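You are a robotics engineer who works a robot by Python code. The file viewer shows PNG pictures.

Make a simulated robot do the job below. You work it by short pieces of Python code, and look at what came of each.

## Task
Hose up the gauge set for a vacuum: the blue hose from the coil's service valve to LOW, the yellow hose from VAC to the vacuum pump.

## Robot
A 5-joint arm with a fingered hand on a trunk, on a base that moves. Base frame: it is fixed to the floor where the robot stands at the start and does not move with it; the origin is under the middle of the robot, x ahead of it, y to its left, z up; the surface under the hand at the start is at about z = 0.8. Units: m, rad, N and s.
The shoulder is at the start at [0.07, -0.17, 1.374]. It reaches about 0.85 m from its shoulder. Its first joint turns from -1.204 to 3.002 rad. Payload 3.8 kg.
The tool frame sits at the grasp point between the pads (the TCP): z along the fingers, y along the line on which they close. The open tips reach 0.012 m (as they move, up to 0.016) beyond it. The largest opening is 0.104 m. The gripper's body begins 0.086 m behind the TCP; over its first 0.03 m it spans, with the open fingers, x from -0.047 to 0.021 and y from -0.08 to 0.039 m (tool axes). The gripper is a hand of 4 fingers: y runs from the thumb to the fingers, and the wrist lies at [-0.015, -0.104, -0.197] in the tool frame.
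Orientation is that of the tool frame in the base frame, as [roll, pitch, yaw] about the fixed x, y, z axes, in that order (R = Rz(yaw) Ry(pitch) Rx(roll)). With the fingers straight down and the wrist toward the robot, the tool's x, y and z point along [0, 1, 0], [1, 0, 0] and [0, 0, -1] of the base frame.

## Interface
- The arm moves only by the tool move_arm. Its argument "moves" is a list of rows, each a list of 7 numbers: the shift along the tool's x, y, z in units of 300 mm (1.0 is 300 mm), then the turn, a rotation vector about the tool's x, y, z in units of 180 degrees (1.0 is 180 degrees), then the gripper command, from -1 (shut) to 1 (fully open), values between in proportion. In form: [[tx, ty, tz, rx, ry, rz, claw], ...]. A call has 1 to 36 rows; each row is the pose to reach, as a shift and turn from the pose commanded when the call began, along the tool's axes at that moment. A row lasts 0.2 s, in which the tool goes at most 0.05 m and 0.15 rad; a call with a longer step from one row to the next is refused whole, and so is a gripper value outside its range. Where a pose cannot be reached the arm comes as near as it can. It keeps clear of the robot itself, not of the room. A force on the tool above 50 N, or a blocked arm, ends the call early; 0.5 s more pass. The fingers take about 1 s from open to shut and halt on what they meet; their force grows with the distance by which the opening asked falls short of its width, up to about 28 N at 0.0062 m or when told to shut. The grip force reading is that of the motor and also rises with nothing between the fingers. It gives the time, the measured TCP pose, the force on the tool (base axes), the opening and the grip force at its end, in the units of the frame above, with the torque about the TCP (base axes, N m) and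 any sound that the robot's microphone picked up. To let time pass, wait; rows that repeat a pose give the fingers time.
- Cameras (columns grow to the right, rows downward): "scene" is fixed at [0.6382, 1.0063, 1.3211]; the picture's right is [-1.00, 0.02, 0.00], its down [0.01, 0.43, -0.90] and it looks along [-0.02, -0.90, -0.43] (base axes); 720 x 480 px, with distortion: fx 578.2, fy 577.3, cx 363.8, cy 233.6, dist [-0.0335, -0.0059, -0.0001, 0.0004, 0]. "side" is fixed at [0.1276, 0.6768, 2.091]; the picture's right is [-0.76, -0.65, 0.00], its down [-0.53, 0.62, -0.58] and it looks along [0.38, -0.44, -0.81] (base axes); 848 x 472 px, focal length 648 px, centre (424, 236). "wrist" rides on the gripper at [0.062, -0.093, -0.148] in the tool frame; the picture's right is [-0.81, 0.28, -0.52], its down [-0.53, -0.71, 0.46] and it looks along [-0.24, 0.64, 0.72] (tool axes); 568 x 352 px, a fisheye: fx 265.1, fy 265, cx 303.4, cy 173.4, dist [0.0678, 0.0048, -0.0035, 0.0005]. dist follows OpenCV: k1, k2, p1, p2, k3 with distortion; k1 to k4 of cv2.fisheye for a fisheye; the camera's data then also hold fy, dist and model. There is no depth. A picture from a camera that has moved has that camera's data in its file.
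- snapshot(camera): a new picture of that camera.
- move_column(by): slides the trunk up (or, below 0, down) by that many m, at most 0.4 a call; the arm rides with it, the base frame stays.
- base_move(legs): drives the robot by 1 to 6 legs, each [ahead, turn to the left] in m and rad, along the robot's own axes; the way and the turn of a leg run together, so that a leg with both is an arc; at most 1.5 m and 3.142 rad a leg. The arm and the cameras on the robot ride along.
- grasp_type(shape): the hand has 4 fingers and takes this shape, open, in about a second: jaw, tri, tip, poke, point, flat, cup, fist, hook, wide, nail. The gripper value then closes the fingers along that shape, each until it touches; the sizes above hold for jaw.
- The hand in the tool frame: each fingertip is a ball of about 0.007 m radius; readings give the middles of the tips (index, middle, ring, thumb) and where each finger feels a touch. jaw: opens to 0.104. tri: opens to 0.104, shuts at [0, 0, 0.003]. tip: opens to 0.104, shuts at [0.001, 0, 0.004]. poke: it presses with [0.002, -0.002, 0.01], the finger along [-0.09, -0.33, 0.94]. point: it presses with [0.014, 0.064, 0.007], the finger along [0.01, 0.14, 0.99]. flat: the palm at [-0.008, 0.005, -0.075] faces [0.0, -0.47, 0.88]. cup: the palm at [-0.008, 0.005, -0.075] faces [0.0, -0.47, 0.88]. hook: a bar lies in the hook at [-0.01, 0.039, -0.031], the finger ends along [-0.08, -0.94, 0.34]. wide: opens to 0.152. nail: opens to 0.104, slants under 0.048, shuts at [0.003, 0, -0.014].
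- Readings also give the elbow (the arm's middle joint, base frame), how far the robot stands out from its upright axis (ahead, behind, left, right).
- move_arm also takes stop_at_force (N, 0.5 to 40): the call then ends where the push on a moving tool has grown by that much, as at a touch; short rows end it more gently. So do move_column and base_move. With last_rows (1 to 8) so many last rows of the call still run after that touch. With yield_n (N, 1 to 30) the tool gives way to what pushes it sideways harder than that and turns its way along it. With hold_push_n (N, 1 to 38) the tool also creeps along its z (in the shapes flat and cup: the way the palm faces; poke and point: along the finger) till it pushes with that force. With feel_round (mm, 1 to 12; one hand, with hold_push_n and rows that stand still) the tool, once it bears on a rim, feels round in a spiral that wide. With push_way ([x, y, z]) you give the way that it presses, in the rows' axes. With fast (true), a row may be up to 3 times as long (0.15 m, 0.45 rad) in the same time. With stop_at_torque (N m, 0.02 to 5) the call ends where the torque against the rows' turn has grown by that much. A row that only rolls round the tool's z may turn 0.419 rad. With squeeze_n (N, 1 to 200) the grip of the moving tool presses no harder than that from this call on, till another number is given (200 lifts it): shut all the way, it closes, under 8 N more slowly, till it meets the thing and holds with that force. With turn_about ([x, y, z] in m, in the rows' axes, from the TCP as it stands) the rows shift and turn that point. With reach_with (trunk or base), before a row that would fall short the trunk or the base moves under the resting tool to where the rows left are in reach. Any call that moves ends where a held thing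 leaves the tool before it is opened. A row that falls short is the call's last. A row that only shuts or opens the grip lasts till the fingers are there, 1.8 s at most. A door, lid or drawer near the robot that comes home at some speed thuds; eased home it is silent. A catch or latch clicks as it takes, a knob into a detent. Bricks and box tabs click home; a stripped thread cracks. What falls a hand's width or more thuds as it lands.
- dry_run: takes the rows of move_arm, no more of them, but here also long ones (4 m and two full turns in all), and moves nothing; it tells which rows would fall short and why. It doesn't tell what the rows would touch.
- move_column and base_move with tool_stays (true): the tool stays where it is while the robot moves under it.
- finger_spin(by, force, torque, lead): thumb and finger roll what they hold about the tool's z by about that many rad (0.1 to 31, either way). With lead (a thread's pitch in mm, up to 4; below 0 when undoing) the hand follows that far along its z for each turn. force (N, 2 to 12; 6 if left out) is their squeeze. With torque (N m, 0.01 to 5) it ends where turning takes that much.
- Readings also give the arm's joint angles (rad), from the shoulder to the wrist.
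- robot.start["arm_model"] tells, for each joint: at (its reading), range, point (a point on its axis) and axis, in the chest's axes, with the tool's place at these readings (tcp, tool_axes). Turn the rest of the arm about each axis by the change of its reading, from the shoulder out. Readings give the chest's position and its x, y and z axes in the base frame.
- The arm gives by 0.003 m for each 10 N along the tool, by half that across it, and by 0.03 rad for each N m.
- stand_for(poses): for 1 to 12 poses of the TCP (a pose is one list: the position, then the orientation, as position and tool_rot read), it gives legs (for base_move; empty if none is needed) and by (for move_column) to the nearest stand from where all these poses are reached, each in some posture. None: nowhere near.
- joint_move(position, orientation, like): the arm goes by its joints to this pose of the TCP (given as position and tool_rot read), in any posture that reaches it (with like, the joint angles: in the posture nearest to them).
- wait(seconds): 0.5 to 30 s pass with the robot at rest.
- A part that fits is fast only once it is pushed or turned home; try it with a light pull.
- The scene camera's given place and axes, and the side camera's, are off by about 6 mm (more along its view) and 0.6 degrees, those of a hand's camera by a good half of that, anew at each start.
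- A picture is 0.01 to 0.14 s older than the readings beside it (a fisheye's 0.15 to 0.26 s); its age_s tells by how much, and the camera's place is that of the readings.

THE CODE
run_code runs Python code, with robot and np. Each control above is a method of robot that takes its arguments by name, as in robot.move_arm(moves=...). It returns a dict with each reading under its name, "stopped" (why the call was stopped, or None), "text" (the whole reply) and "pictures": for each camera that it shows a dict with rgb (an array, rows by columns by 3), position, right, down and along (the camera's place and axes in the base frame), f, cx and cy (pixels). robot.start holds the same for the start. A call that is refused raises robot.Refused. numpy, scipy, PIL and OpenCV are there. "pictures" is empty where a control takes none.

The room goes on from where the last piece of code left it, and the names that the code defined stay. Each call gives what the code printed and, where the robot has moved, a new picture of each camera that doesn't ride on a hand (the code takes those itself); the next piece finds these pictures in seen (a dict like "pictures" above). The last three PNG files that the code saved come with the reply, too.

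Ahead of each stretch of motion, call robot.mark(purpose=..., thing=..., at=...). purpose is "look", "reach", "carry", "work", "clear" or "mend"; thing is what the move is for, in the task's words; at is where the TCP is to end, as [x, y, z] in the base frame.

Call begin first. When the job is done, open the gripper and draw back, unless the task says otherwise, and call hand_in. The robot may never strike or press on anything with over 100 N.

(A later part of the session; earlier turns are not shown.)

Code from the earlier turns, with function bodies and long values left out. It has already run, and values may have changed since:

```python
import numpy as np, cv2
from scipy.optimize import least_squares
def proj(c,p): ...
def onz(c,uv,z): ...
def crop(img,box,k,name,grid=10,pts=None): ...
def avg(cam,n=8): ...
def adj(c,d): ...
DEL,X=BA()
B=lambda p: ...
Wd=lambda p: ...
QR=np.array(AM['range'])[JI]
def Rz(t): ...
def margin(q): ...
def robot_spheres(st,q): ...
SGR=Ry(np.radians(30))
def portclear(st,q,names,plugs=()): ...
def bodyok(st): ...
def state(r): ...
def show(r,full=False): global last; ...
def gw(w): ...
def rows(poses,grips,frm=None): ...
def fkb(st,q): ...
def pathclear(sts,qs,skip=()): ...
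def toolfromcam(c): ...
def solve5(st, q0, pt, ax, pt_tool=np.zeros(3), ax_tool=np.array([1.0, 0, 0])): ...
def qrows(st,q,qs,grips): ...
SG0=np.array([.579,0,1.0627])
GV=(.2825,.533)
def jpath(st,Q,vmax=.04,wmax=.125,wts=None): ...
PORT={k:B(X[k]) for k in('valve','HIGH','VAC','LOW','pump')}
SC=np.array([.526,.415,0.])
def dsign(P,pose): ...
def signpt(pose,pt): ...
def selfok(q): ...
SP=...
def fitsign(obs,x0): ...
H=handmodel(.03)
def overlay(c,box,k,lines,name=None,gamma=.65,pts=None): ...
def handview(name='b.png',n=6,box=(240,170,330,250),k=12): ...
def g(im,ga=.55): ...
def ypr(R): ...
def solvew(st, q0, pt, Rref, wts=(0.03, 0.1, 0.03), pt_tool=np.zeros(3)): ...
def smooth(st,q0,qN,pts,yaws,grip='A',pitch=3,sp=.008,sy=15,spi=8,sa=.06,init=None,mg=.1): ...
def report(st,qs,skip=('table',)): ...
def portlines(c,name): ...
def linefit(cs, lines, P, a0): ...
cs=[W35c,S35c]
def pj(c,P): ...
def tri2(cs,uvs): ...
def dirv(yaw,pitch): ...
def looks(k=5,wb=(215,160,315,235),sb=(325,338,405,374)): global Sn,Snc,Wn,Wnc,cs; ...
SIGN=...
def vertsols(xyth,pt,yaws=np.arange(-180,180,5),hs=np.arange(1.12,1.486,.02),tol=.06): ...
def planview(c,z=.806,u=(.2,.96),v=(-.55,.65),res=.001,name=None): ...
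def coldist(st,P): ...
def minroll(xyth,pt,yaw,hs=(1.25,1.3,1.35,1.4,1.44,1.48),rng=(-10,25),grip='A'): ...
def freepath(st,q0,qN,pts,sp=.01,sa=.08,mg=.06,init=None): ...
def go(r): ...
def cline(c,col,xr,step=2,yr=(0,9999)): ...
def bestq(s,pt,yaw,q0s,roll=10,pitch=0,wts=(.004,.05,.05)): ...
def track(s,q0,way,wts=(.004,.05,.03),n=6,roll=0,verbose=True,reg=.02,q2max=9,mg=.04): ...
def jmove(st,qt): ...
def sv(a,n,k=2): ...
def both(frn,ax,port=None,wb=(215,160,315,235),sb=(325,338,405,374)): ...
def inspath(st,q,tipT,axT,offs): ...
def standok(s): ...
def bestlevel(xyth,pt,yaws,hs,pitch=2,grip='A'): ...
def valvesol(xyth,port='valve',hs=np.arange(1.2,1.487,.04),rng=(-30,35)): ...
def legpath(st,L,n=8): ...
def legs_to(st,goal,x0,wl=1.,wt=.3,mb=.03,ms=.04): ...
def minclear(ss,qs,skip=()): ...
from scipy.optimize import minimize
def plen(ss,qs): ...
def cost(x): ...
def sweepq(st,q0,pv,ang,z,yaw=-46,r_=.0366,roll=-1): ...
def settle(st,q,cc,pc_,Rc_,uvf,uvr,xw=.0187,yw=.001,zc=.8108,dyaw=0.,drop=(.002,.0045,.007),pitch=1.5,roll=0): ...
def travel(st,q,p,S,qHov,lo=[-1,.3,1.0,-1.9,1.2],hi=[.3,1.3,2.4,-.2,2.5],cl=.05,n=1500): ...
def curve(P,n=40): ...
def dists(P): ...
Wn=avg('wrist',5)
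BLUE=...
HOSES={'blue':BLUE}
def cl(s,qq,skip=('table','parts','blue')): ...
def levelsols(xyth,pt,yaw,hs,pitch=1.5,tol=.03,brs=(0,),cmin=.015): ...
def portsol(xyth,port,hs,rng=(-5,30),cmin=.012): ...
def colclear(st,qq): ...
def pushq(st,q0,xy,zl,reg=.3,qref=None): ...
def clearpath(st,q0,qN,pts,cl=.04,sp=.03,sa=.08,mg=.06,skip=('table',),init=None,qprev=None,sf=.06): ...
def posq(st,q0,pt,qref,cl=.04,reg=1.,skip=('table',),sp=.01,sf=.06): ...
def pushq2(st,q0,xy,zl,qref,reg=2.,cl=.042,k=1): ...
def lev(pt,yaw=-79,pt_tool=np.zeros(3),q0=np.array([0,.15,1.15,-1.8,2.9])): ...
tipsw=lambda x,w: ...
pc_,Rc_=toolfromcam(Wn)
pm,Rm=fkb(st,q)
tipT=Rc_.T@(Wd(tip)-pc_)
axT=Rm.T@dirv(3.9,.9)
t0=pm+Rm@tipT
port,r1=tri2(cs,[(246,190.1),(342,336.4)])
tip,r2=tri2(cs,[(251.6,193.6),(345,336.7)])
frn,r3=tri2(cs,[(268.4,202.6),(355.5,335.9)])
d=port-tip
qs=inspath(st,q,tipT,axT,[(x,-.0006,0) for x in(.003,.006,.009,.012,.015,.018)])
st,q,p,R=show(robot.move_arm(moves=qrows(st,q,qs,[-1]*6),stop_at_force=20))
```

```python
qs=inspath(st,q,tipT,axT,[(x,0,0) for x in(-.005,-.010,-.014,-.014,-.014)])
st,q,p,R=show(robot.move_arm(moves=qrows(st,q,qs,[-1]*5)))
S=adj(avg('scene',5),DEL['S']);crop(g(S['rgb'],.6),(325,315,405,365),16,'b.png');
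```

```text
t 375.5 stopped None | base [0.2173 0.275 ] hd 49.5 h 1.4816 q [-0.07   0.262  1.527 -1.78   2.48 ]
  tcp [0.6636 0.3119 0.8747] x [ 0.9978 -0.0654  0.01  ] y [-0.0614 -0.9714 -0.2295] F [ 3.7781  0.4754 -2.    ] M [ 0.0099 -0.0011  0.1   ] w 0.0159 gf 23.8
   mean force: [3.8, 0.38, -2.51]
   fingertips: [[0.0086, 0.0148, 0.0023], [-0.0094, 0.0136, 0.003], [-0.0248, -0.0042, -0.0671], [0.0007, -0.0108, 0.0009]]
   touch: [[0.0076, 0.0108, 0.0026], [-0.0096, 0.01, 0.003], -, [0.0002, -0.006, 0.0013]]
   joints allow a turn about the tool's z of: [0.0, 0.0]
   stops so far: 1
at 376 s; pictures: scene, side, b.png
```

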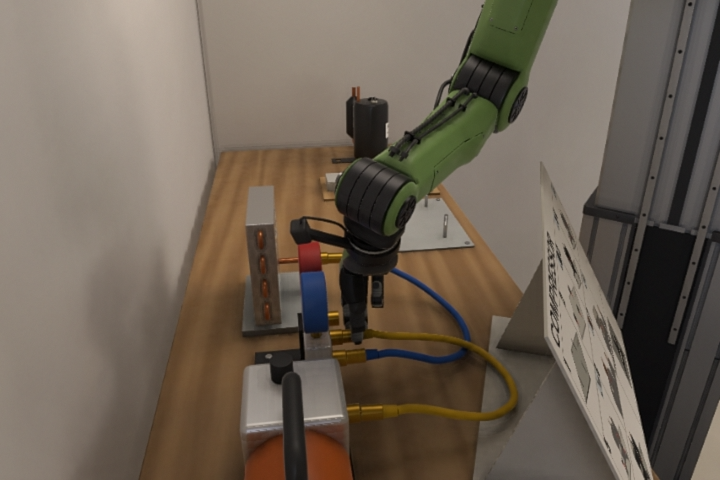

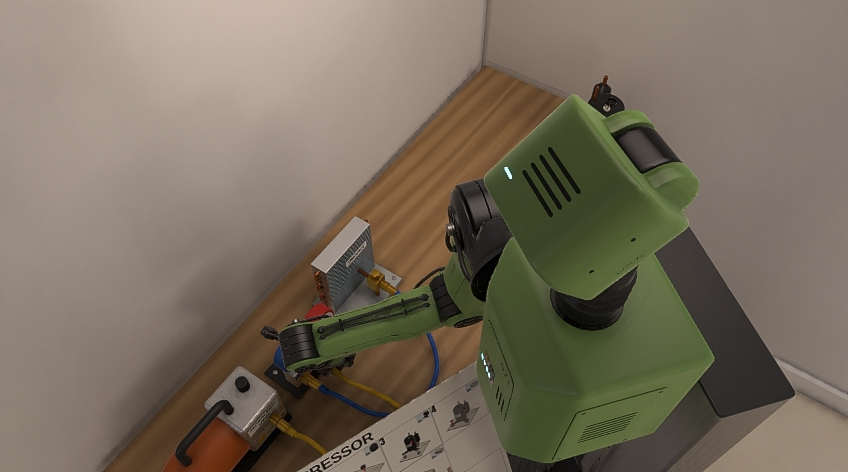

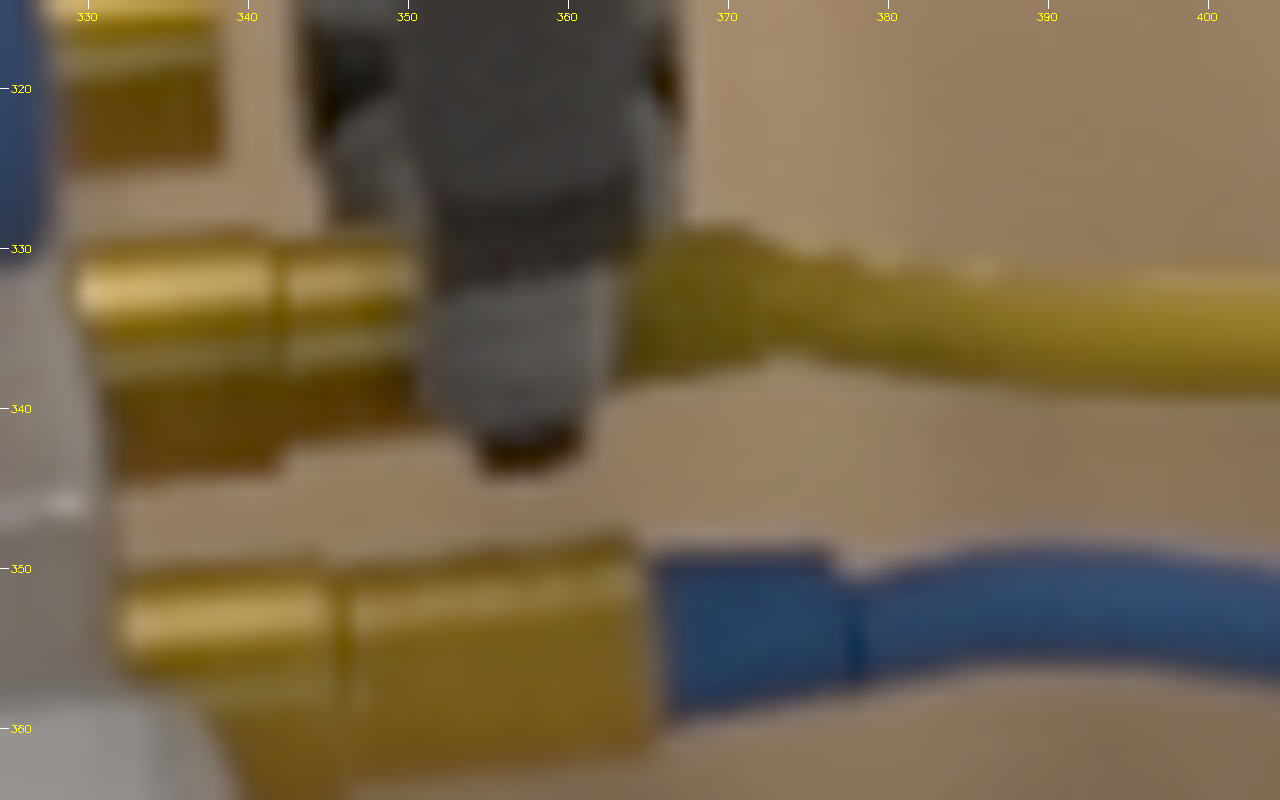

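```python
S=adj(avg('scene',10),DEL['S']);D=adj(avg('side',10),DEL['D'])
crop(g(S['rgb'],.7),(440,145,580,420),5,'a.png');crop(g(S['rgb'],.7),(420,290,580,480),7,'b.png');crop(g(D['rgb'],.7),(260,330,520,472),6,'c.png');
print(SP,SC)
```

```text
{'top1': [0.5803, 0.2067, 1.062], 'top2': [np.float64(0.5857304521314991), np.float64(0.624125819722627), np.float64(1.0619999999999998)], 'foot1': [0.612, 0.2887, 0.8038], 'foot2': [0.613, 0.542, 0.8038], 'base1': [0.6214, 0.2058, 0.8038], 'base2': [0.623, 0.6235, 0.8038], 'bot1': [np.float64(0.43007706178513927), np.float64(0.20925023450770275), np.float64(0.8039999999999999)]} [0.526 0.415 0.   ]
at 376 s; pictures: a.png, b.png, c.png
```

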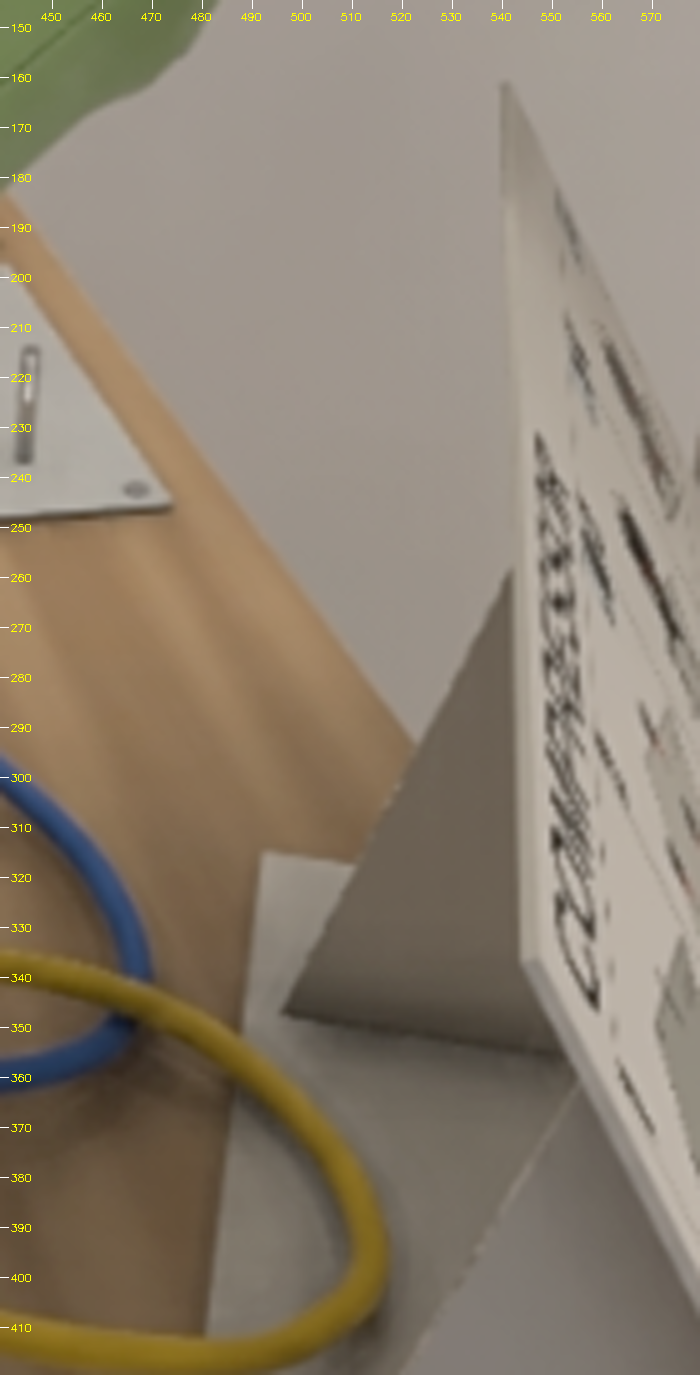

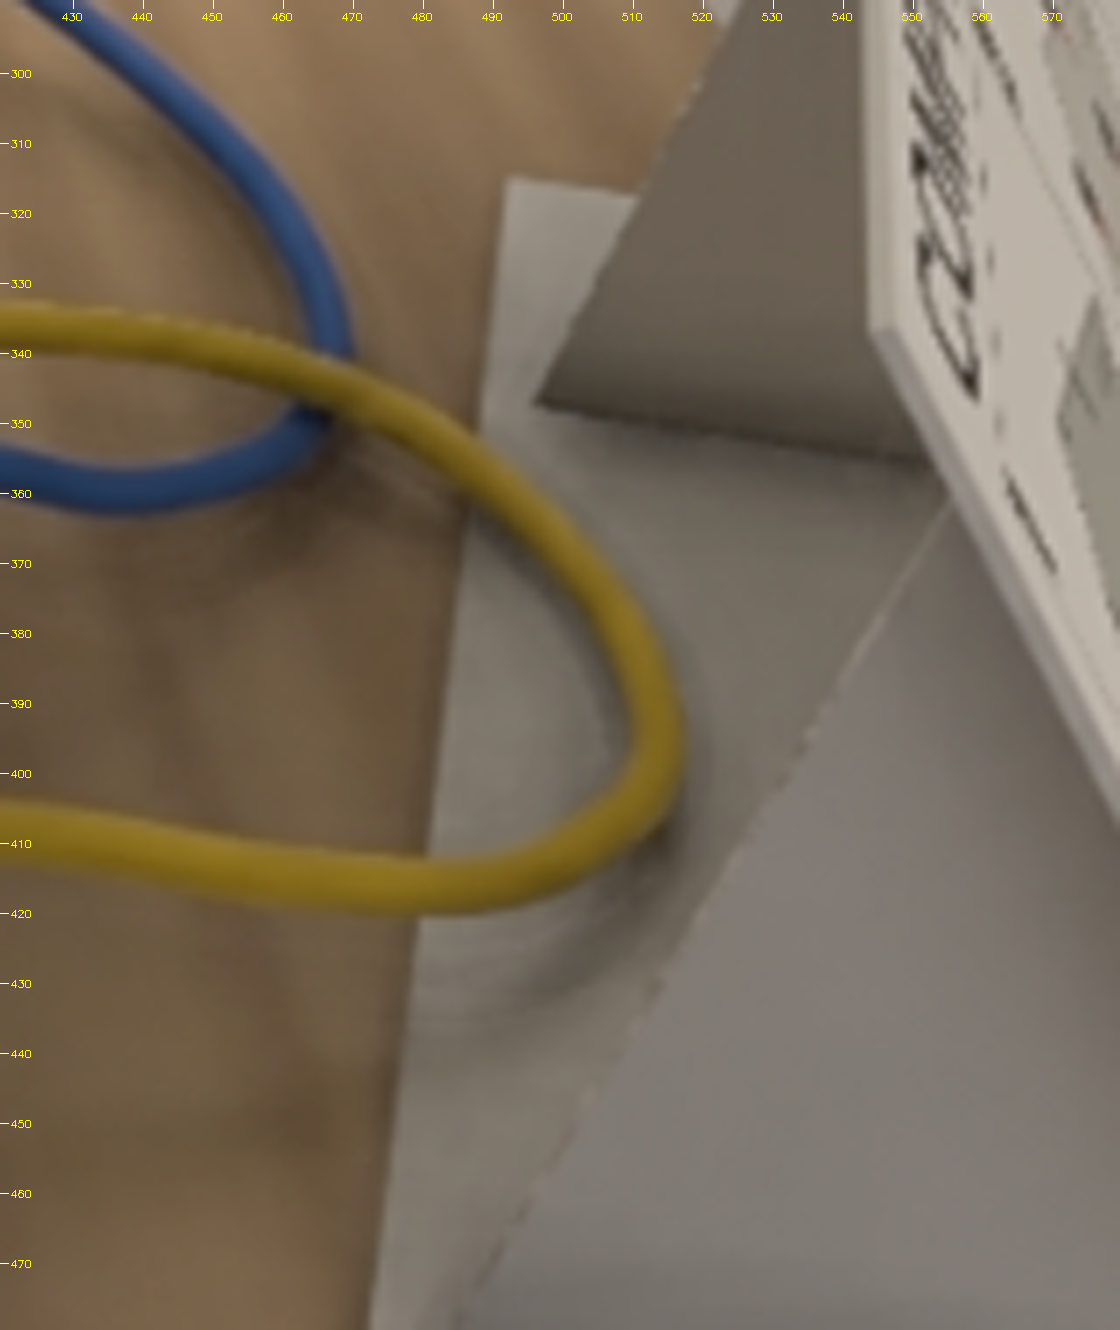

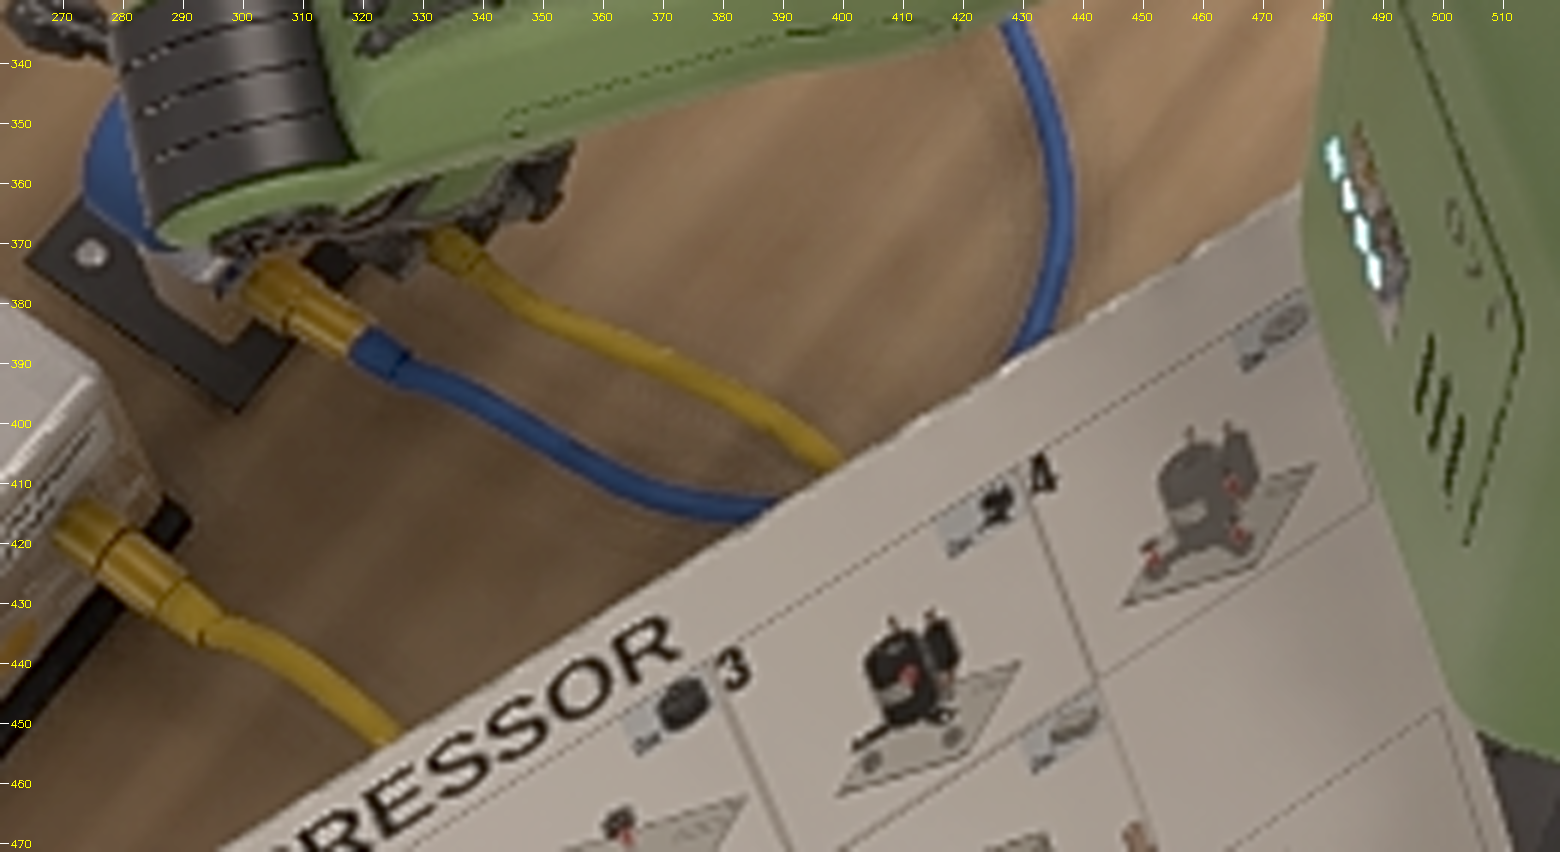

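```python
SIGN=fitsign([('top1',S,(540.7,161.3)),('top2',S,(545,336.6)),('foot1',S,(495.9,346.9)),('base1',S,(492.1,315))],SIGN)
for k in SP: print(k,signpt(SIGN,SP[k]).round(3))
for uv in[(466,344),(490,358),(505,375),(514,395),(508,407),(490,415),(470,416)]: print(uv,[B(onz(S,uv,z)).round(3).tolist() for z in(.811,.82,.83)])
for uv in[(455,313),(464,328),(467,340),(464,350),(450,357),(435,359)]: print('blue',uv,[B(onz(S,uv,z)).round(3).tolist() for z in(.808,.815,.825)])
print(BLUE[::3].round(3))
print(GV,SG0,SGR)
```

```text
sign du -0.0985 dv 0.0111 rot -22.6 res [-0.1 -0.4 -0.1  0.6  0.  -0.5  0.3 -0.5] centre-line shifts [0.1029, 0.0987, 0.0991, 0.1031]
top1 [0.398 0.213 1.062]
top2 [0.563 0.596 1.062]
foot1 [0.458 0.276 0.804]
foot2 [0.557 0.51  0.804]
base1 [0.435 0.196 0.804]
base2 [0.597 0.581 0.804]
bot1 [0.26  0.273 0.804]
(466, 344) [[0.503, 0.273, 0.811], [0.507, 0.285, 0.82], [0.512, 0.298, 0.83]]
(490, 358) [[0.48, 0.31, 0.811], [0.484, 0.32, 0.82], [0.49, 0.333, 0.83]]
(505, 375) [[0.472, 0.347, 0.811], [0.477, 0.358, 0.82], [0.482, 0.369, 0.83]]
(514, 395) [[0.475, 0.386, 0.811], [0.48, 0.396, 0.82], [0.485, 0.407, 0.83]]
(508, 407) [[0.49, 0.406, 0.811], [0.495, 0.415, 0.82], [0.5, 0.425, 0.83]]
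(490, 415) [[0.517, 0.416, 0.811], [0.521, 0.425, 0.82], [0.526, 0.435, 0.83]]
(470, 416) [[0.542, 0.414, 0.811], [0.545, 0.423, 0.82], [0.549, 0.433, 0.83]]
blue (455, 313) [[0.494, 0.189, 0.808], [0.498, 0.199, 0.815], [0.503, 0.214, 0.825]]
blue (464, 328) [[0.493, 0.231, 0.808], [0.496, 0.24, 0.815], [0.501, 0.254, 0.825]]
blue (467, 340) [[0.497, 0.26, 0.808], [0.501, 0.27, 0.815], [0.506, 0.283, 0.825]]
blue (464, 350) [[0.509, 0.283, 0.808], [0.512, 0.292, 0.815], [0.517, 0.304, 0.825]]
blue (450, 357) [[0.533, 0.295, 0.808], [0.536, 0.304, 0.815], [0.54, 0.316, 0.825]]
blue (435, 359) [[0.555, 0.296, 0.808], [0.557, 0.305, 0.815], [0.561, 0.317, 0.825]]
[[0.685 0.091 0.87 ]
 [0.644 0.091 0.87 ]
 [0.605 0.101 0.861]
 [0.571 0.12  0.85 ]
 [0.541 0.146 0.838]
 [0.516 0.176 0.827]
 [0.498 0.212 0.816]
 [0.492 0.252 0.812]
 [0.505 0.291 0.82 ]
 [0.532 0.318 0.835]
 [0.567 0.334 0.851]
 [0.604 0.345 0.864]
 [0.644 0.353 0.87 ]
 [0.685 0.353 0.87 ]]
(0.2825, 0.533) [0.579  0.     1.0627] [[ 0.866  0.     0.5  ]
 [ 0.     1.     0.   ]
 [-0.5    0.     0.866]]
at 376 s; pictures: none, as the robot has not moved
```

```python
TW=np.array([[-.0092,.0588,.0042],[.0005,-.0587,.0023]])  # middle, thumb, fully open
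def panelpt(pose,sv_,z,off=.0095):
    # point 'off' in front of the panel's mid-plane, at sign-v sv_ and height z
    n=np.array([-.866,0,.5]);zz=z-off*n[2];u=.5815-(1.0627-zz)*np.tan(np.radians(30))
    return signpt(pose,np.array([u,sv_,zz])+off*n)
def paneln(pose): return Rz(pose[2])@np.array([-.866,0,.5])
HN=H.copy()
def signq(s,pose,q0,svm=.375,z=.838,off=.0095):
    n=paneln(pose);c0=panelpt(pose,svm,z,off);al=Rz(pose[2])@np.array([0,1.,0])
    def res(x):
        p_,R_=fkb(s,x);T=p_+TW@R_.T
        return np.r_[(T-c0)@n/.0005,(T.mean(0)-c0)@al/.001,(T[:,2].mean()-z)/.001,(T[0,2]-T[1,2])/.01,.2*(x-q0),50*min(0,selfok(x)-.08),100*np.maximum(0,QR[:,0]+.08-x),100*np.maximum(0,x-QR[:,1]+.08)]
    o=least_squares(res,q0,method='lm');return o.x,o.cost
def signclear(s,x,pose):
    A=robot_spheres(s,x);A=A[A[:,2]>.87];return float((dsign(A[:,:3],pose)['sign']-A[:,3]).min())
SE=(-.025,-.006,np.radians(-20))
print({k:signpt(SE,SP[k]).round(3) for k in SP});fitsign([('top1',S,proj(S,Wd(signpt(SE,SP['top1'])))),('foot1',S,proj(S,Wd(signpt(SE,SP['foot1']))))],SE)
for back in(.2,.25,.3,.35):
  for th in(60,70,80,90):
    s=legpath(st,[(-back,0),(0,np.radians(th)-st[2])],1)[-1]
    xa,ca=signq(s,SIGN,np.array([-.3,.1,1.4,-.5,0]));xb,cb=signq(s,SE,xa)
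    print(back,th,np.round(s[:2],3),xa.round(2),round(ca,2),ypr(fkb(s,xa)[1]).round(0),'clr %.3f'%signclear(s,xa,SIGN),xb.round(2),round(cb,2),'clr %.3f'%signclear(s,xb,SE),'self %.2f'%selfok(xa))
```

```text
{'top1': array([0.481, 0.195, 1.062]), 'top2': array([0.629, 0.585, 1.062]), 'foot1': array([0.539, 0.261, 0.804]), 'foot2': array([0.626, 0.499, 0.804]), 'base1': array([0.519, 0.18 , 0.804]), 'base2': array([0.663, 0.572, 0.804]), 'bot1': array([0.34 , 0.248, 0.804])}
sign du -0.0250 dv -0.0060 rot -20.0 res [0. 0. 0. 0.] centre-line shifts [0.033, 0.0238, 0.0257, 0.0374]
0.2 60 [0.088 0.123] [-0.18 -0.19  1.5  -0.81 -0.37] 21.32 [166.   0.  -6.] clr -0.004 [-0.21 -0.06  1.5  -0.63 -0.34] 0.0 clr 0.002 self -0.05
0.2 70 [0.088 0.123] [-0.26 -0.06  1.57 -0.75 -0.13] 0.82 [165.  -0.  -5.] clr -0.004 [-0.29  0.08  1.56 -0.61 -0.07] 0.0 clr 0.001 self 0.07
0.2 80 [0.088 0.123] [-0.39  0.08  1.62 -0.57  0.21] 0.0 [162.   3.   1.] clr -0.008 [-0.4   0.23  1.61 -0.57  0.23] 0.0 clr -0.001 self 0.10
0.2 90 [0.088 0.123] [-0.5   0.23  1.64 -0.47  0.54] 0.01 [162.   8.   2.] clr -0.012 [-0.54  0.39  1.61 -0.45  0.58] 0.0 clr -0.006 self 0.20
0.25 60 [0.055 0.085] [-0.08 -0.16  1.38 -0.71 -0.31] 12.31 [164.  -1.  -2.] clr -0.004 [-0.07 -0.04  1.37 -0.64 -0.33] 0.0 clr 0.003 self -0.02
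0.25 70 [0.055 0.085] [-0.18 -0.03  1.47 -0.64 -0.05] 0.0 [162.  -0.   1.] clr -0.005 [-0.16  0.1   1.45 -0.63 -0.08] 0.0 clr 0.003 self 0.11
0.25 80 [0.055 0.085] [-0.27  0.12  1.54 -0.61  0.21] 0.0 [162.   1.   1.] clr -0.006 [-0.27  0.26  1.51 -0.61  0.2 ] 0.0 clr 0.001 self 0.24
0.25 90 [0.055 0.085] [-0.39  0.27  1.57 -0.55  0.52] 0.01 [162.   4.   1.] clr -0.008 [-0.42  0.41  1.54 -0.53  0.53] 0.0 clr -0.002 self 0.30
0.3 60 [0.023 0.047] [ 0.05 -0.13  1.23 -0.65 -0.27] 6.3 [163.  -2.  -0.] clr -0.004 [ 0.08 -0.02  1.2  -0.62 -0.32] 0.0 clr 0.004 self 0.01
0.3 70 [0.023 0.047] [-0.04  0.01  1.34 -0.64 -0.05] 0.0 [162.  -2.   1.] clr -0.003 [-0.02  0.12  1.3  -0.63 -0.1 ] 0.0 clr 0.004 self 0.15
0.3 80 [0.023 0.047] [-0.14  0.15  1.42 -0.64  0.2 ] 0.0 [162.  -2.   1.] clr -0.004 [-0.14  0.27  1.38 -0.62  0.16] 0.0 clr 0.004 self 0.29
0.3 90 [0.023 0.047] [-0.26  0.3   1.48 -0.6   0.48] 0.01 [162.  -0.   1.] clr -0.005 [-0.29  0.43  1.43 -0.57  0.46] 0.0 clr 0.002 self 0.43
0.35 60 [-0.01   0.009] [ 0.2  -0.11  1.04 -0.59 -0.24] 2.7 [162.  -2.   1.] clr -0.003 [ 0.25 -0.01  0.98 -0.56 -0.32] 0.0 clr 0.004 self 0.03
0.35 70 [-0.01   0.009] [ 0.11  0.03  1.17 -0.62 -0.05] 0.0 [162.  -4.   1.] clr -0.002 [ 0.14  0.13  1.12 -0.59 -0.13] 0.0 clr 0.005 self 0.17
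0.35 80 [-0.01   0.009] [-0.    0.18  1.27 -0.63  0.17] 0.0 [162.  -4.   1.] clr -0.001 [ 0.01  0.28  1.22 -0.6   0.11] 0.0 clr 0.006 self 0.32
0.35 90 [-0.01   0.009] [-0.13  0.33  1.35 -0.62  0.43] 0.01 [162.  -4.   1.] clr -0.002 [-0.15  0.43  1.28 -0.58  0.38] 0.0 clr 0.006 self 0.47
at 376 s; pictures: none, as the robot has not moved
```

```python
print(H.round(3).tolist())
HX=np.array([[-.03,0,-.04,.011],[-.031,.02,-.035,.011],[-.032,.04,-.06,.011],[-.037,.03,-.095,.01],[-.037,-.02,-.1,.01],[-.011,.066,-.025,.009],[0,-.062,-.03,.01]])
def handsign(s,x,pose):
    p_,R_=fkb(s,x);P=p_+HX[:,:3]@R_.T;A=robot_spheres(s,x);A=A[A[:,2]>.93]
    return np.r_[dsign(P,pose)['sign']-HX[:,3],(dsign(A[:,:3],pose)['sign']-A[:,3]).min()]
def signq(s,pose,q0,svm=.375,z=.84,off=.0095,cl=.012,sh=.02):
    n=paneln(pose);c0=panelpt(pose,svm,z,off);al=Rz(pose[2])@np.array([0,1.,0])
    def res(x):
        p_,R_=fkb(s,x);T=p_+TW@R_.T;hs=handsign(s,x,pose)
        return np.r_[(T-c0)@n/.0005,(T.mean(0)-c0)@al/.001,(T[:,2].mean()-z)/.002,(T[0,2]-T[1,2])/sh,.2*(x-q0),np.minimum(0,hs[:5]-cl)/.002,min(0,hs[-1]-.02)/.002,50*min(0,selfok(x)-.08),100*np.maximum(0,QR[:,0]+.08-x),100*np.maximum(0,x-QR[:,1]+.08)]
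    o=least_squares(res,q0,method='lm');return o.x,o.cost
for xy in[(.055,.085),(.023,.047),(0,.1),(-.05,.1),(-.08,.15)]:
  for th in(60,70,80):
    s=(*xy,np.radians(th),1.48)
    xa,ca=signq(s,SIGN,np.array([-.3,.1,1.4,-.5,0]));xb,cb=signq(s,SE,xa);p_,R_=fkb(s,xa);T=p_+TW@R_.T
    print(xy,th,xa.round(2),round(ca,2),ypr(R_).round(0),T[:,2].round(3),handsign(s,xa,SIGN).round(3),xb.round(2),round(cb,2),'self %.2f'%selfok(xa))
```

```text
[[-0.034, -0.045, -0.122, 0.014], [-0.034, -0.032, -0.113, 0.014], [-0.034, -0.019, -0.104, 0.014], [-0.034, -0.006, -0.096, 0.014], [-0.034, 0.007, -0.087, 0.014], [-0.034, 0.02, -0.078, 0.014], [-0.013, -0.045, -0.122, 0.014], [-0.013, -0.032, -0.113, 0.014], [-0.013, -0.019, -0.104, 0.014], [-0.013, -0.006, -0.096, 0.014], [-0.013, 0.007, -0.087, 0.014], [-0.013, 0.02, -0.078, 0.014], [0.009, -0.045, -0.122, 0.014], [0.009, -0.032, -0.113, 0.014], [0.009, -0.019, -0.104, 0.014], [0.009, -0.006, -0.096, 0.014], [0.009, 0.007, -0.087, 0.014], [0.009, 0.02, -0.078, 0.014], [0.011, 0.022, -0.072, 0.009], [0.011, 0.024, -0.059, 0.009], [0.01, 0.026, -0.046, 0.009], [0.01, 0.028, -0.033, 0.009], [0.01, 0.028, -0.033, 0.008], [0.01, 0.026, -0.021, 0.008], [0.009, 0.024, -0.009, 0.007], [0.009, 0.022, 0.003, 0.007], [-0.013, 0.025, -0.072, 0.009], [-0.012, 0.03, -0.061, 0.009], [-0.012, 0.036, -0.049, 0.009], [-0.011, 0.041, -0.038, 0.009], [-0.011, 0.041, -0.038, 0.008], [-0.01, 0.035, -0.024, 0.008], [-0.01, 0.028, -0.011, 0.007], [-0.009, 0.022, 0.003, 0.007], [-0.037, 0.022, -0.072, 0.009], [-0.036, 0.024, -0.06, 0.009], [-0.034, 0.026, -0.049, 0.009], [-0.033, 0.028, -0.037, 0.009], [-0.033, 0.028, -0.037, 0.008], [-0.031, 0.019, -0.037, 0.008], [-0.03, 0.01, -0.036, 0.008], [-0.028, 0.001, -0.036, 0.008], [0.008, -0.035, -0.095, 0.016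], [0.007, -0.034, -0.08, 0.015], [0.006, -0.033, -0.065, 0.013], [0.005, -0.032, -0.05, 0.012], [0.005, -0.032, -0.05, 0.01], [0.004, -0.03, -0.039, 0.009], [0.003, -0.028, -0.029, 0.009], [0.002, -0.026, -0.018, 0.008], [0.001, -0.024, -0.008, 0.008], [0.0, -0.022, 0.003, 0.007], [-0.015, -0.083, -0.169, 0.032], [-0.015, -0.069, -0.15, 0.032], [-0.015, -0.055, -0.132, 0.032], [0.066, -0.1, -0.156, 0.02], [0.04, -0.08, -0.15, 0.012]]
(0.055, 0.085) 60 [ 0.13 -0.15  1.24 -1.12 -0.45] 70.04 [176.   2. -21.] [0.82  0.863] [-0.002 -0.003  0.011  0.026  0.024  0.014  0.013  0.022] [ 0.06 -0.04  1.31 -0.96 -0.5 ] 17.83 self -0.01
(0.055, 0.085) 70 [ 0.23 -0.04  1.12 -1.33 -0.47] 28.51 [-172.    2.  -35.] [0.806 0.875] [0.004 0.002 0.019 0.038 0.037 0.016 0.017 0.038] [ 0.06  0.07  1.33 -1.12 -0.46] 6.82 self 0.10
(0.055, 0.085) 80 [ 0.12  0.06  1.25 -1.35 -0.4 ] 9.59 [-167.   -4.  -37.] [0.805 0.876] [0.01  0.007 0.027 0.049 0.05  0.019 0.02  0.051] [-0.1   0.2   1.46 -1.05 -0.23] 2.93 self 0.20
(0.023, 0.047) 60 [ 0.35 -0.13  0.93 -1.1  -0.47] 56.0 [179.   1. -24.] [0.816 0.866] [-0.    -0.002  0.013  0.029  0.027  0.015  0.014  0.025] [ 0.23 -0.03  1.1  -0.92 -0.51] 14.71 self 0.01
(0.023, 0.047) 70 [ 0.37 -0.02  0.91 -1.23 -0.48] 22.0 [-172.   -1.  -34.] [0.807 0.874] [0.006 0.003 0.021 0.04  0.04  0.017 0.017 0.041] [ 0.18  0.09  1.17 -1.03 -0.44] 4.97 self 0.12
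(0.023, 0.047) 80 [ 0.2   0.1   1.16 -1.24 -0.36] 7.26 [-170.   -8.  -32.] [0.809 0.872] [0.011 0.008 0.027 0.051 0.051 0.019 0.02  0.052] [ 0.01  0.23  1.32 -0.97 -0.2 ] 2.05 self 0.24
(0, 0.1) 60 [ 0.11 -0.07  1.27 -1.05 -0.47] 29.53 [176.  -5. -18.] [0.822 0.86 ] [0.003 0.001 0.017 0.036 0.035 0.016 0.016 0.031] [ 0.08  0.04  1.28 -0.9  -0.52] 4.6 self 0.07
(0, 0.1) 70 [ 0.13  0.04  1.25 -1.22 -0.46] 11.42 [-174.   -6.  -29.] [0.811 0.87 ] [0.008 0.006 0.024 0.046 0.046 0.018 0.019 0.042] [-0.02  0.17  1.37 -0.91 -0.35] 1.88 self 0.18
(0, 0.1) 80 [-0.04  0.17  1.42 -1.15 -0.25] 4.34 [-175.  -13.  -26.] [0.815 0.865] [0.012 0.009 0.029 0.053 0.053 0.019 0.021 0.049] [-0.17  0.31  1.45 -0.87 -0.09] 1.1 self 0.31
(-0.05, 0.1) 60 [ 0.17 -0.01  1.19 -1.   -0.5 ] 13.53 [177.  -9. -18.] [0.822 0.859] [0.007 0.004 0.022 0.043 0.042 0.017 0.018 0.039] [ 0.11  0.1   1.2  -0.75 -0.47] 1.08 self 0.13
(-0.05, 0.1) 70 [ 0.09  0.11  1.28 -1.06 -0.4 ] 4.53 [-178.  -13.  -23.] [0.818 0.863] [0.011 0.008 0.028 0.051 0.051 0.019 0.02  0.047] [-0.02  0.25  1.3  -0.74 -0.25] 0.51 self 0.25
(-0.05, 0.1) 80 [-0.07  0.25  1.41 -0.99 -0.15] 2.12 [179. -17. -19.] [0.822 0.858] [0.013 0.01  0.03  0.055 0.056 0.02  0.021 0.051] [-0.17  0.4   1.37 -0.72  0.02] 0.38 self 0.39
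(-0.08, 0.15) 60 [ 0.03  0.07  1.34 -0.93 -0.49] 3.62 [176. -15. -16.] [0.825 0.856] [0.011 0.008 0.027 0.05  0.051 0.019 0.02  0.046] [-0.03  0.2   1.29 -0.59 -0.35] 0.04 self 0.21
(-0.08, 0.15) 70 [-0.09  0.21  1.43 -0.91 -0.28] 1.68 [177. -18. -16.] [0.825 0.855] [0.013 0.01  0.03  0.055 0.055 0.02  0.021 0.051] [-0.15  0.35  1.36 -0.6  -0.11] 0.08 self 0.35
(-0.08, 0.15) 80 [-0.24  0.35  1.5  -0.87 -0.01] 1.12 [176. -20. -14.] [0.826 0.854] [0.014 0.011 0.031 0.056 0.057 0.02  0.022 0.046] [-0.3   0.49  1.4  -0.6   0.15] 0.17 self 0.49
at 376 s; pictures: none, as the robot has not moved
```

```python
TW=np.array([[-.028,.06,0],[0,-.06,.002]])
HX=np.array([[-.031,.066,-.025,.008],[-.034,.055,-.05,.009],[-.037,.022,-.072,.009],[-.034,.02,-.078,.014],[-.034,-.045,-.122,.014],[-.011,.066,-.025,.009],[0,-.062,-.03,.01]])
for back in(.2,.23,.26,.3):
  for th in(70,76,82):
    s=legpath(st,[(-back,0),(0,np.radians(th)-st[2])],1)[-1]
    xa,ca=signq(s,SIGN,np.array([-.3,.1,1.4,-.5,0]),cl=.008,sh=.01);xb,cb=signq(s,SE,xa,cl=.008,sh=.01);p_,R_=fkb(s,xa);T=p_+TW@R_.T
    print(back,th,xa.round(2),round(ca,2),ypr(R_).round(0),T[:,2].round(3),handsign(s,xa,SIGN).round(3),xb.round(2),round(cb,2),'self %.2f'%selfok(xa))
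print(p_)
```

```text
0.2 70 [-0.25 -0.09  1.57 -0.79 -0.3 ] 1.51 [173.  -4.  -6.] [0.836 0.845] [0.012 0.021 0.025 0.026 0.04  0.027 0.015 0.031] [-0.27  0.05  1.56 -0.68 -0.26] 0.0 self 0.05
0.2 76 [-0.31 -0.01  1.61 -0.71 -0.13] 0.14 [172.  -3.  -4.] [0.838 0.842] [0.011 0.02  0.024 0.024 0.037 0.026 0.014 0.03 ] [-0.33  0.14  1.6  -0.66 -0.1 ] 0.0 self 0.07
0.2 82 [-0.38  0.07  1.64 -0.64  0.07] 0.0 [171.  -2.  -1.] [0.84 0.84] [0.01  0.018 0.021 0.022 0.033 0.026 0.013 0.026] [-0.4   0.23  1.62 -0.64  0.08] 0.0 self 0.10
0.23 70 [-0.21 -0.07  1.51 -0.69 -0.24] 0.04 [171.  -4.  -2.] [0.84 0.84] [0.011 0.02  0.024 0.025 0.038 0.026 0.014 0.03 ] [-0.19  0.07  1.5  -0.69 -0.26] 0.0 self 0.07
0.23 76 [-0.26  0.02  1.55 -0.68 -0.09] 0.0 [171.  -4.  -2.] [0.84 0.84] [0.011 0.02  0.024 0.024 0.038 0.026 0.014 0.03 ] [-0.25  0.15  1.53 -0.68 -0.11] 0.0 self 0.15
0.23 82 [-0.31  0.1   1.59 -0.66  0.07] 0.0 [171.  -3.  -2.] [0.84 0.84] [0.011 0.019 0.023 0.024 0.036 0.026 0.014 0.029] [-0.32  0.24  1.56 -0.66  0.06] 0.0 self 0.19
0.26 70 [-0.13 -0.04  1.44 -0.7  -0.23] 0.0 [171.  -5.  -2.] [0.84 0.84] [0.012 0.021 0.026 0.026 0.04  0.027 0.015 0.032] [-0.11  0.08  1.42 -0.7  -0.27] 0.0 self 0.10
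0.26 76 [-0.18  0.04  1.49 -0.7  -0.09] 0.0 [171.  -5.  -2.] [0.84 0.84] [0.012 0.021 0.025 0.026 0.04  0.027 0.015 0.032] [-0.17  0.17  1.46 -0.69 -0.12] 0.0 self 0.18
0.26 82 [-0.24  0.12  1.53 -0.69  0.07] 0.0 [171.  -5.  -2.] [0.84 0.84] [0.012 0.021 0.025 0.026 0.039 0.027 0.015 0.031] [-0.25  0.26  1.5  -0.68  0.04] 0.0 self 0.26
0.3 70 [-0.02 -0.02  1.33 -0.7  -0.23] 0.0 [171.  -6.  -2.] [0.84 0.84] [0.012 0.022 0.027 0.028 0.043 0.027 0.015 0.034] [ 0.    0.1   1.29 -0.69 -0.28] 0.0 self 0.12
0.3 76 [-0.07  0.07  1.39 -0.71 -0.09] 0.0 [171.  -7.  -3.] [0.84 0.84] [0.012 0.022 0.027 0.028 0.043 0.027 0.015 0.034] [-0.06  0.18  1.35 -0.69 -0.14] 0.0 self 0.21
0.3 82 [-0.13  0.15  1.43 -0.7   0.05] 0.0 [171.  -7.  -3.] [0.84 0.84] [0.012 0.022 0.028 0.028 0.044 0.027 0.016 0.034] [-0.14  0.27  1.39 -0.68  0.01] 0.0 self 0.29
[0.3208 0.4238 0.8393]
at 376 s; pictures: none, as the robot has not moved
```

```python
st,q,p,R=state(last)
HOSES['yel']=curve([(.646,.308,.87),(.58,.305,.855),(.512,.298,.83),(.484,.32,.82),(.474,.36,.813),(.49,.406,.812),(.526,.435,.83),(.58,.45,.852),(.643,.452,.868)],50)
L=[(-.25,0.),(0.,np.radians(78)-st[2])];Sx=legpath(st,L,6);sG=Sx[-1];print(sG,min(coldist(s,(.26,.273)) for s in Sx),min(bodyok(s) for s in Sx))
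qPre,c_=signq(sG,SIGN,np.array([-.22,.06,1.52,-.69,-.04]),off=.03,cl=.008,sh=.01);report(sG,[qPre]);print(c_)
qVia=posq(sG,qPre,np.array([.235,.24,.88]),np.array([-.6,.15,1.85,-.6,.2]),cl=.06,reg=3,sf=.1);report(sG,[qVia]);print(colclear(sG,qVia))
qR=inspath(st,q,tipT,axT,[(-.002,-.002,0),(-.008,-.006,.018),(-.025,-.014,.045),(-.045,-.03,.07)]);report(st,qR);print([round(portclear(st,x,['HIGH','LOW'],['LOW']),3) for x in qR])
qt=travel(st,qR[-1],fkb(st,qR[-1])[0],Sx,qVia,lo=[-1.05,.15,1.6,-1.6,.2],hi=[-.3,.9,2.4,0,2.],cl=.075,n=500)
```

```text
(np.float64(0.05505182123245381), np.float64(0.0847875616884104), np.float64(1.361356816555577), np.float64(1.4815999999999998)) 0.11287181155607033 0.10700651389917565
[-0.21  0.02  1.52 -0.69 -0.05] [0.299 0.433 0.84 ] [171.  -3.  -2.] self 0.16 {'sign': 0.026, 'gus0': 0.064}
3.898639757151455e-05
[-0.82  0.1   2.22 -0.75  0.08] [0.275 0.265 0.955] [169.  -1.   0.] self 0.06 {'sign': 0.047, 'gus0': 0.063}
0.04179932733783285
[-0.08  0.26  1.53 -1.78  2.48] [0.664 0.312 0.877] [ -4.   1. -13.] self 0.40 {'sign': 0.058, 'gauge': 0.021, 'pump': 0.077, 'blue': 0.008, 'yel': 0.003}
[-0.1   0.27  1.62 -1.85  2.49] [0.658 0.308 0.895] [ -4.   1. -12.] self 0.41 {'sign': 0.06, 'gauge': 0.029, 'blue': 0.02, 'yel': 0.012}
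[-0.16  0.28  1.77 -1.96  2.5 ] [0.641 0.3   0.922] [ -4.   1. -12.] self 0.42 {'sign': 0.062, 'gauge': 0.048, 'blue': 0.047, 'yel': 0.038}
[-0.22  0.29  1.91 -2.06  2.52] [0.621 0.284 0.946] [ -4.   1. -10.] self 0.43 {'sign': 0.067, 'gauge': 0.071, 'blue': 0.076, 'yel': 0.065}
[0.005, 0.02, 0.046, 0.077]
[-0.56  0.25  2.39 -0.55  1.13] 4.32 [0.597 0.481 1.154] [123.  49.  17.] [0.291 0.447 1.154] {'sign': 0.074}
[-0.31  0.35  2.39 -1.07  1.26] 4.28 [0.66  0.483 1.149] [103.  41.   8.] [0.345 0.479 1.149] {'sign': 0.074}
[-0.43  0.58  2.39 -0.75  0.92] 4.39 [0.665 0.463 1.159] [134.  19.  29.] [0.359 0.464 1.159] {'sign': 0.075}
at 376 s; pictures: none, as the robot has not moved
```

```python
H=np.vstack([HN,[[.006,.059,.003,.008],[-.028,.06,0,.008],[0,-.06,.002,.008],[.008,.066,-.03,.009],[-.031,.066,-.028,.009],[0,-.058,-.04,.012]]])
def cost(x):
    c=minclear([st]+Sx,[x]*(len(Sx)+1))
    return np.linalg.norm(x-qR[2])+np.linalg.norm(x-qPre)+2*(np.linalg.norm(fkb(st,x)[0]-fkb(st,qR[2])[0])+np.linalg.norm(fkb(sG,x)[0]-fkb(sG,qPre)[0]))+60*max(0,.062-c)+20*max(0,.12-margin(x))+20*max(0,.1-selfok(x))
o=minimize(cost,np.array([-.4,.3,2.35,-.9,1.2]),method='Nelder-Mead',options=dict(maxfev=500,xatol=.01,fatol=.005));qt=o.x;print(qt,o.fun)
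for s in [st]+Sx: print(fkb(s,qt)[0].round(3),pathclear([s],[qt]))
H=HN
qx=posq(st,qR[2],np.array([.625,.32,1.0]),qR[2]*.55+qt*.45,cl=.06,reg=6,sp=.02)
qs=jpath(st,[q]+qR[:3]+[qx,qt],vmax=.035,wmax=.125);report(st,qs);print(min(margin(x) for x in qs))
```

```text
[-0.1986  0.4026  2.3355 -1.2302  1.4322] 4.472465145416672
[0.7   0.478 1.148] {}
[0.673 0.446 1.148] {}
[0.646 0.415 1.148] {}
[0.619 0.383 1.148] {}
[0.592 0.351 1.148] {}
[0.565 0.32  1.148] {}
[0.538 0.288 1.148] {}
[0.519 0.327 1.148] {'sign': 0.073}
[0.497 0.365 1.148] {'sign': 0.074}
[0.473 0.4   1.148] {'sign': 0.071}
[0.445 0.434 1.148] {'sign': 0.062}
[0.415 0.465 1.148] {'sign': 0.062}
[0.382 0.493 1.148] {}
[-0.1   0.27  1.58 -1.81  2.49] [0.659 0.307 0.883] [ -4.   1. -13.] self 0.41 {'sign': 0.058, 'gauge': 0.026, 'blue': 0.013, 'yel': 0.007}
[-0.12  0.27  1.7  -1.92  2.5 ] [0.651 0.305 0.91 ] [ -4.   1. -12.] self 0.41 {'sign': 0.061, 'gauge': 0.037, 'blue': 0.035, 'yel': 0.025}
[-0.2   0.28  1.86 -1.99  2.47] [0.63  0.296 0.934] [ -1.   1. -12.] self 0.42 {'sign': 0.064, 'gauge': 0.059, 'blue': 0.06, 'yel': 0.051}
[-0.24  0.29  1.96 -1.99  2.38] [0.622 0.298 0.95 ] [  5.   1. -14.] self 0.43 {'sign': 0.069, 'gauge': 0.064, 'blue': 0.076, 'yel': 0.064}
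[-0.27  0.3   2.03 -1.97  2.28] [0.619 0.304 0.962] [ 12.   1. -16.] self 0.42 {'sign': 0.073, 'gauge': 0.063, 'yel': 0.072}
[-0.29  0.3   2.09 -1.94  2.19] [0.618 0.311 0.973] [ 18.   2. -18.] self 0.41 {'sign': 0.077, 'gauge': 0.061, 'yel': 0.08}
[-0.31  0.31  2.13 -1.9   2.1 ] [0.62  0.32  0.983] [ 25.   4. -20.] self 0.40 {'gauge': 0.059}
[-0.32  0.32  2.17 -1.86  2.01] [0.623 0.331 0.993] [ 31.   7. -21.] self 0.41 {'gauge': 0.059}
[-0.32  0.33  2.21 -1.81  1.93] [0.628 0.343 1.005] [ 37.  10. -21.] self 0.41 {'gauge': 0.053}
[-0.32  0.34  2.24 -1.75  1.85] [0.635 0.358 1.017] [ 43.  13. -21.] self 0.42 {'gauge': 0.048}
[-0.31  0.35  2.26 -1.68  1.78] [0.644 0.373 1.031] [ 49.  17. -20.] self 0.44 {'gauge': 0.05}
[-0.3   0.36  2.28 -1.62  1.72] [0.653 0.39  1.046] [ 54.  22. -18.] self 0.46 {'gauge': 0.058}
[-0.28  0.37  2.3  -1.54  1.66] [0.663 0.408 1.063] [ 60.  26. -15.] self 0.48 {'gauge': 0.072}
[-0.26  0.37  2.31 -1.47  1.6 ] [0.673 0.426 1.081] [ 66.  30. -12.] self 0.50 {}
[-0.24  0.38  2.32 -1.39  1.54] [0.683 0.443 1.101] [73. 34. -8.] self 0.52 {}
[-0.22  0.39  2.33 -1.32  1.49] [0.691 0.46  1.122] [80. 38. -4.] self 0.53 {}
[-0.21  0.4   2.33 -1.25  1.45] [0.698 0.474 1.141] [86. 40.  0.] self 0.54 {}
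[-0.2   0.4   2.34 -1.23  1.43] [0.7   0.478 1.148] [88. 41.  2.] self 0.54 {}
0.01842506839893021
at 376 s; pictures: none, as the robot has not moved
```

```python
qr2=posq(st,qR[2],np.array([.642,.30,.922]),qR[2]+np.array([0,0,0,.12,-.05]),cl=.02,reg=5,sp=.003,skip=('table','yel','blue'))
qx=posq(st,qr2,np.array([.625,.33,1.0]),qr2*.55+qt*.45,cl=.06,reg=6,sp=.02)
q0_=inspath(st,q,tipT,axT,[(0,-.002,0)])[0]
qs=jpath(st,[q0_,qR[1],qr2,qx,qt],vmax=.03,wmax=.125);print(min(margin(x) for x in qs),pathclear([st]*len(qs),qs));report(st,qs[:4])
allq=[q0_,q0_]+qs;gr=[gw(.022),gw(.025)]+[gw(.025)]*2+list(np.linspace(gw(.03),1,len(qs)-2))
pm,Rm=fkb(st,q);rw=rows([fkb(st,x) for x in allq],gr,frm=(pm-np.array([.0022,0,-.001]),Rm))
t=robot.dry_run(moves=rw)['text'];print(len(rw),t);assert 'every row' in t
robot.mark(purpose='clear',thing='yellow hose at VAC',at=[float(x) for x in Wd(fkb(st,qt)[0])])
st,q,p,R=go(robot.move_arm(moves=rw))
```

```text
0.11237978931973802 {'sign': 0.059, 'gauge': 0.023, 'table': 0.069, 'blue': 0.014, 'yel': 0.006}
[-0.09  0.27  1.57 -1.82  2.48] [0.662 0.31  0.886] [ -4.   1. -13.] self 0.41 {'sign': 0.059, 'gauge': 0.023, 'blue': 0.014, 'yel': 0.006}
[-0.14  0.28  1.7  -1.88  2.48] [0.651 0.304 0.907] [ -3.   1. -13.] self 0.42 {'sign': 0.062, 'gauge': 0.037, 'blue': 0.033, 'yel': 0.023}
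[-0.22  0.29  1.86 -1.89  2.42] [0.638 0.299 0.928] [  3.   3. -15.] self 0.43 {'sign': 0.068, 'gauge': 0.049, 'blue': 0.054, 'yel': 0.043}
[-0.28  0.3   1.96 -1.88  2.35] [0.628 0.3   0.943] [  9.   3. -17.] self 0.42 {'sign': 0.073, 'gauge': 0.056, 'blue': 0.068, 'yel': 0.054}
20 every row is in reach
fingertips at the last pose, as now bent (base frame): [[0.655, 0.563, 1.147], [0.656, 0.55, 1.136], [0.64, 0.491, 1.177], [0.63, 0.555, 1.143]]
t 380.4 stopped None | base [0.2156 0.2747] hd 49.5 h 1.4800 q [-0.197  0.407  2.327 -1.227  1.438]
  tcp [0.7024 0.4781 1.1452] x [0.0243 0.7547 0.6556] y [ 0.9977 -0.0601  0.0322] F [-0.6729  0.278  -0.9   ] M [-0.0099  0.0011  0.    ] w 0.0979 gf 0.1
   fingertips: [[0.0094, 0.0575, 0.0029], [-0.0082, 0.0577, 0.004], [-0.025, -0.0067, -0.0564], [0.0001, -0.0598, 0.001]]
   joints allow a turn about the tool's z of: [0.175, 0.0]
   stops so far: 1
at 380 s; pictures: scene, side
```

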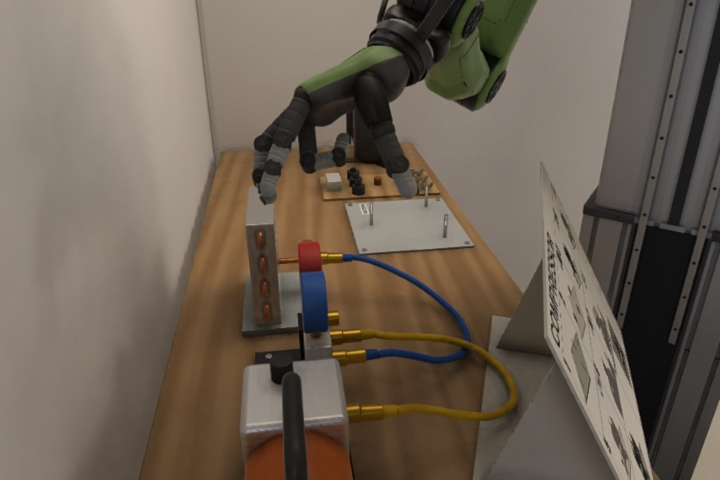

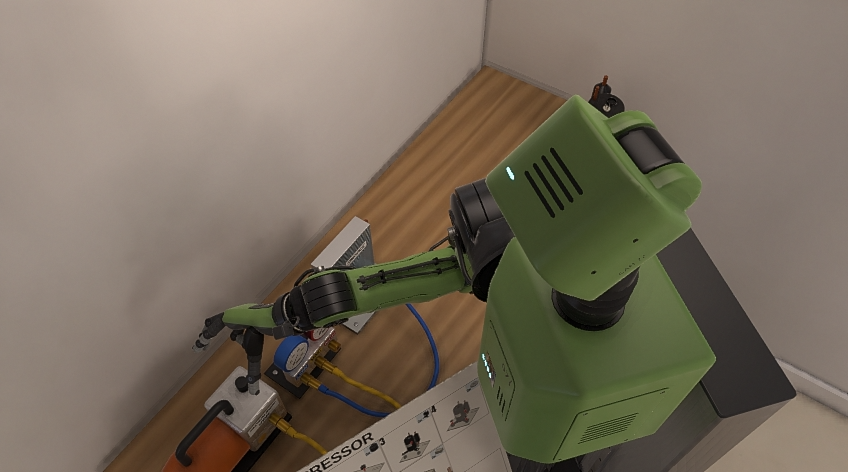

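```python
L=[(-.25,0.),(0.,np.radians(78)-st[2])];Sx=legpath(st,L,8);print(pathclear(Sx,[q]*len(Sx)))
robot.mark(purpose='reach',thing='instruction sign (slide it back to its place)',at=[float(x) for x in Wd(np.array([.299,.433,.84]))])
st,q,p,R=go(robot.base_move(legs=[[float(a),float(b)] for a,b in L]))
W=adj(avg('wrist',2),DEL['W']);W=adj(avg('wrist',3),DEL['W']);sv(g(W['rgb'],.7),'a.png',2)
```

```text
{'sign': 0.066}
t 384.1 stopped None | base [0.0519 0.0819] hd 77.8 h 1.4800 q [-0.199  0.407  2.327 -1.225  1.436]
  tcp [0.3819 0.4912 1.1439] x [-0.3364  0.676   0.6556] y [0.9066 0.4207 0.0314] F [0.576  0.6389 0.    ] M [0.0023 0.0199 0.    ] w 0.0983 gf 0.0
   fingertips: [[0.0094, 0.0575, 0.0029], [-0.0086, 0.0585, 0.0043], [-0.025, -0.0067, -0.0564], [0.0004, -0.0585, 0.0007]]
   stops so far: 1
at 384 s; pictures: scene, side, a.png
```

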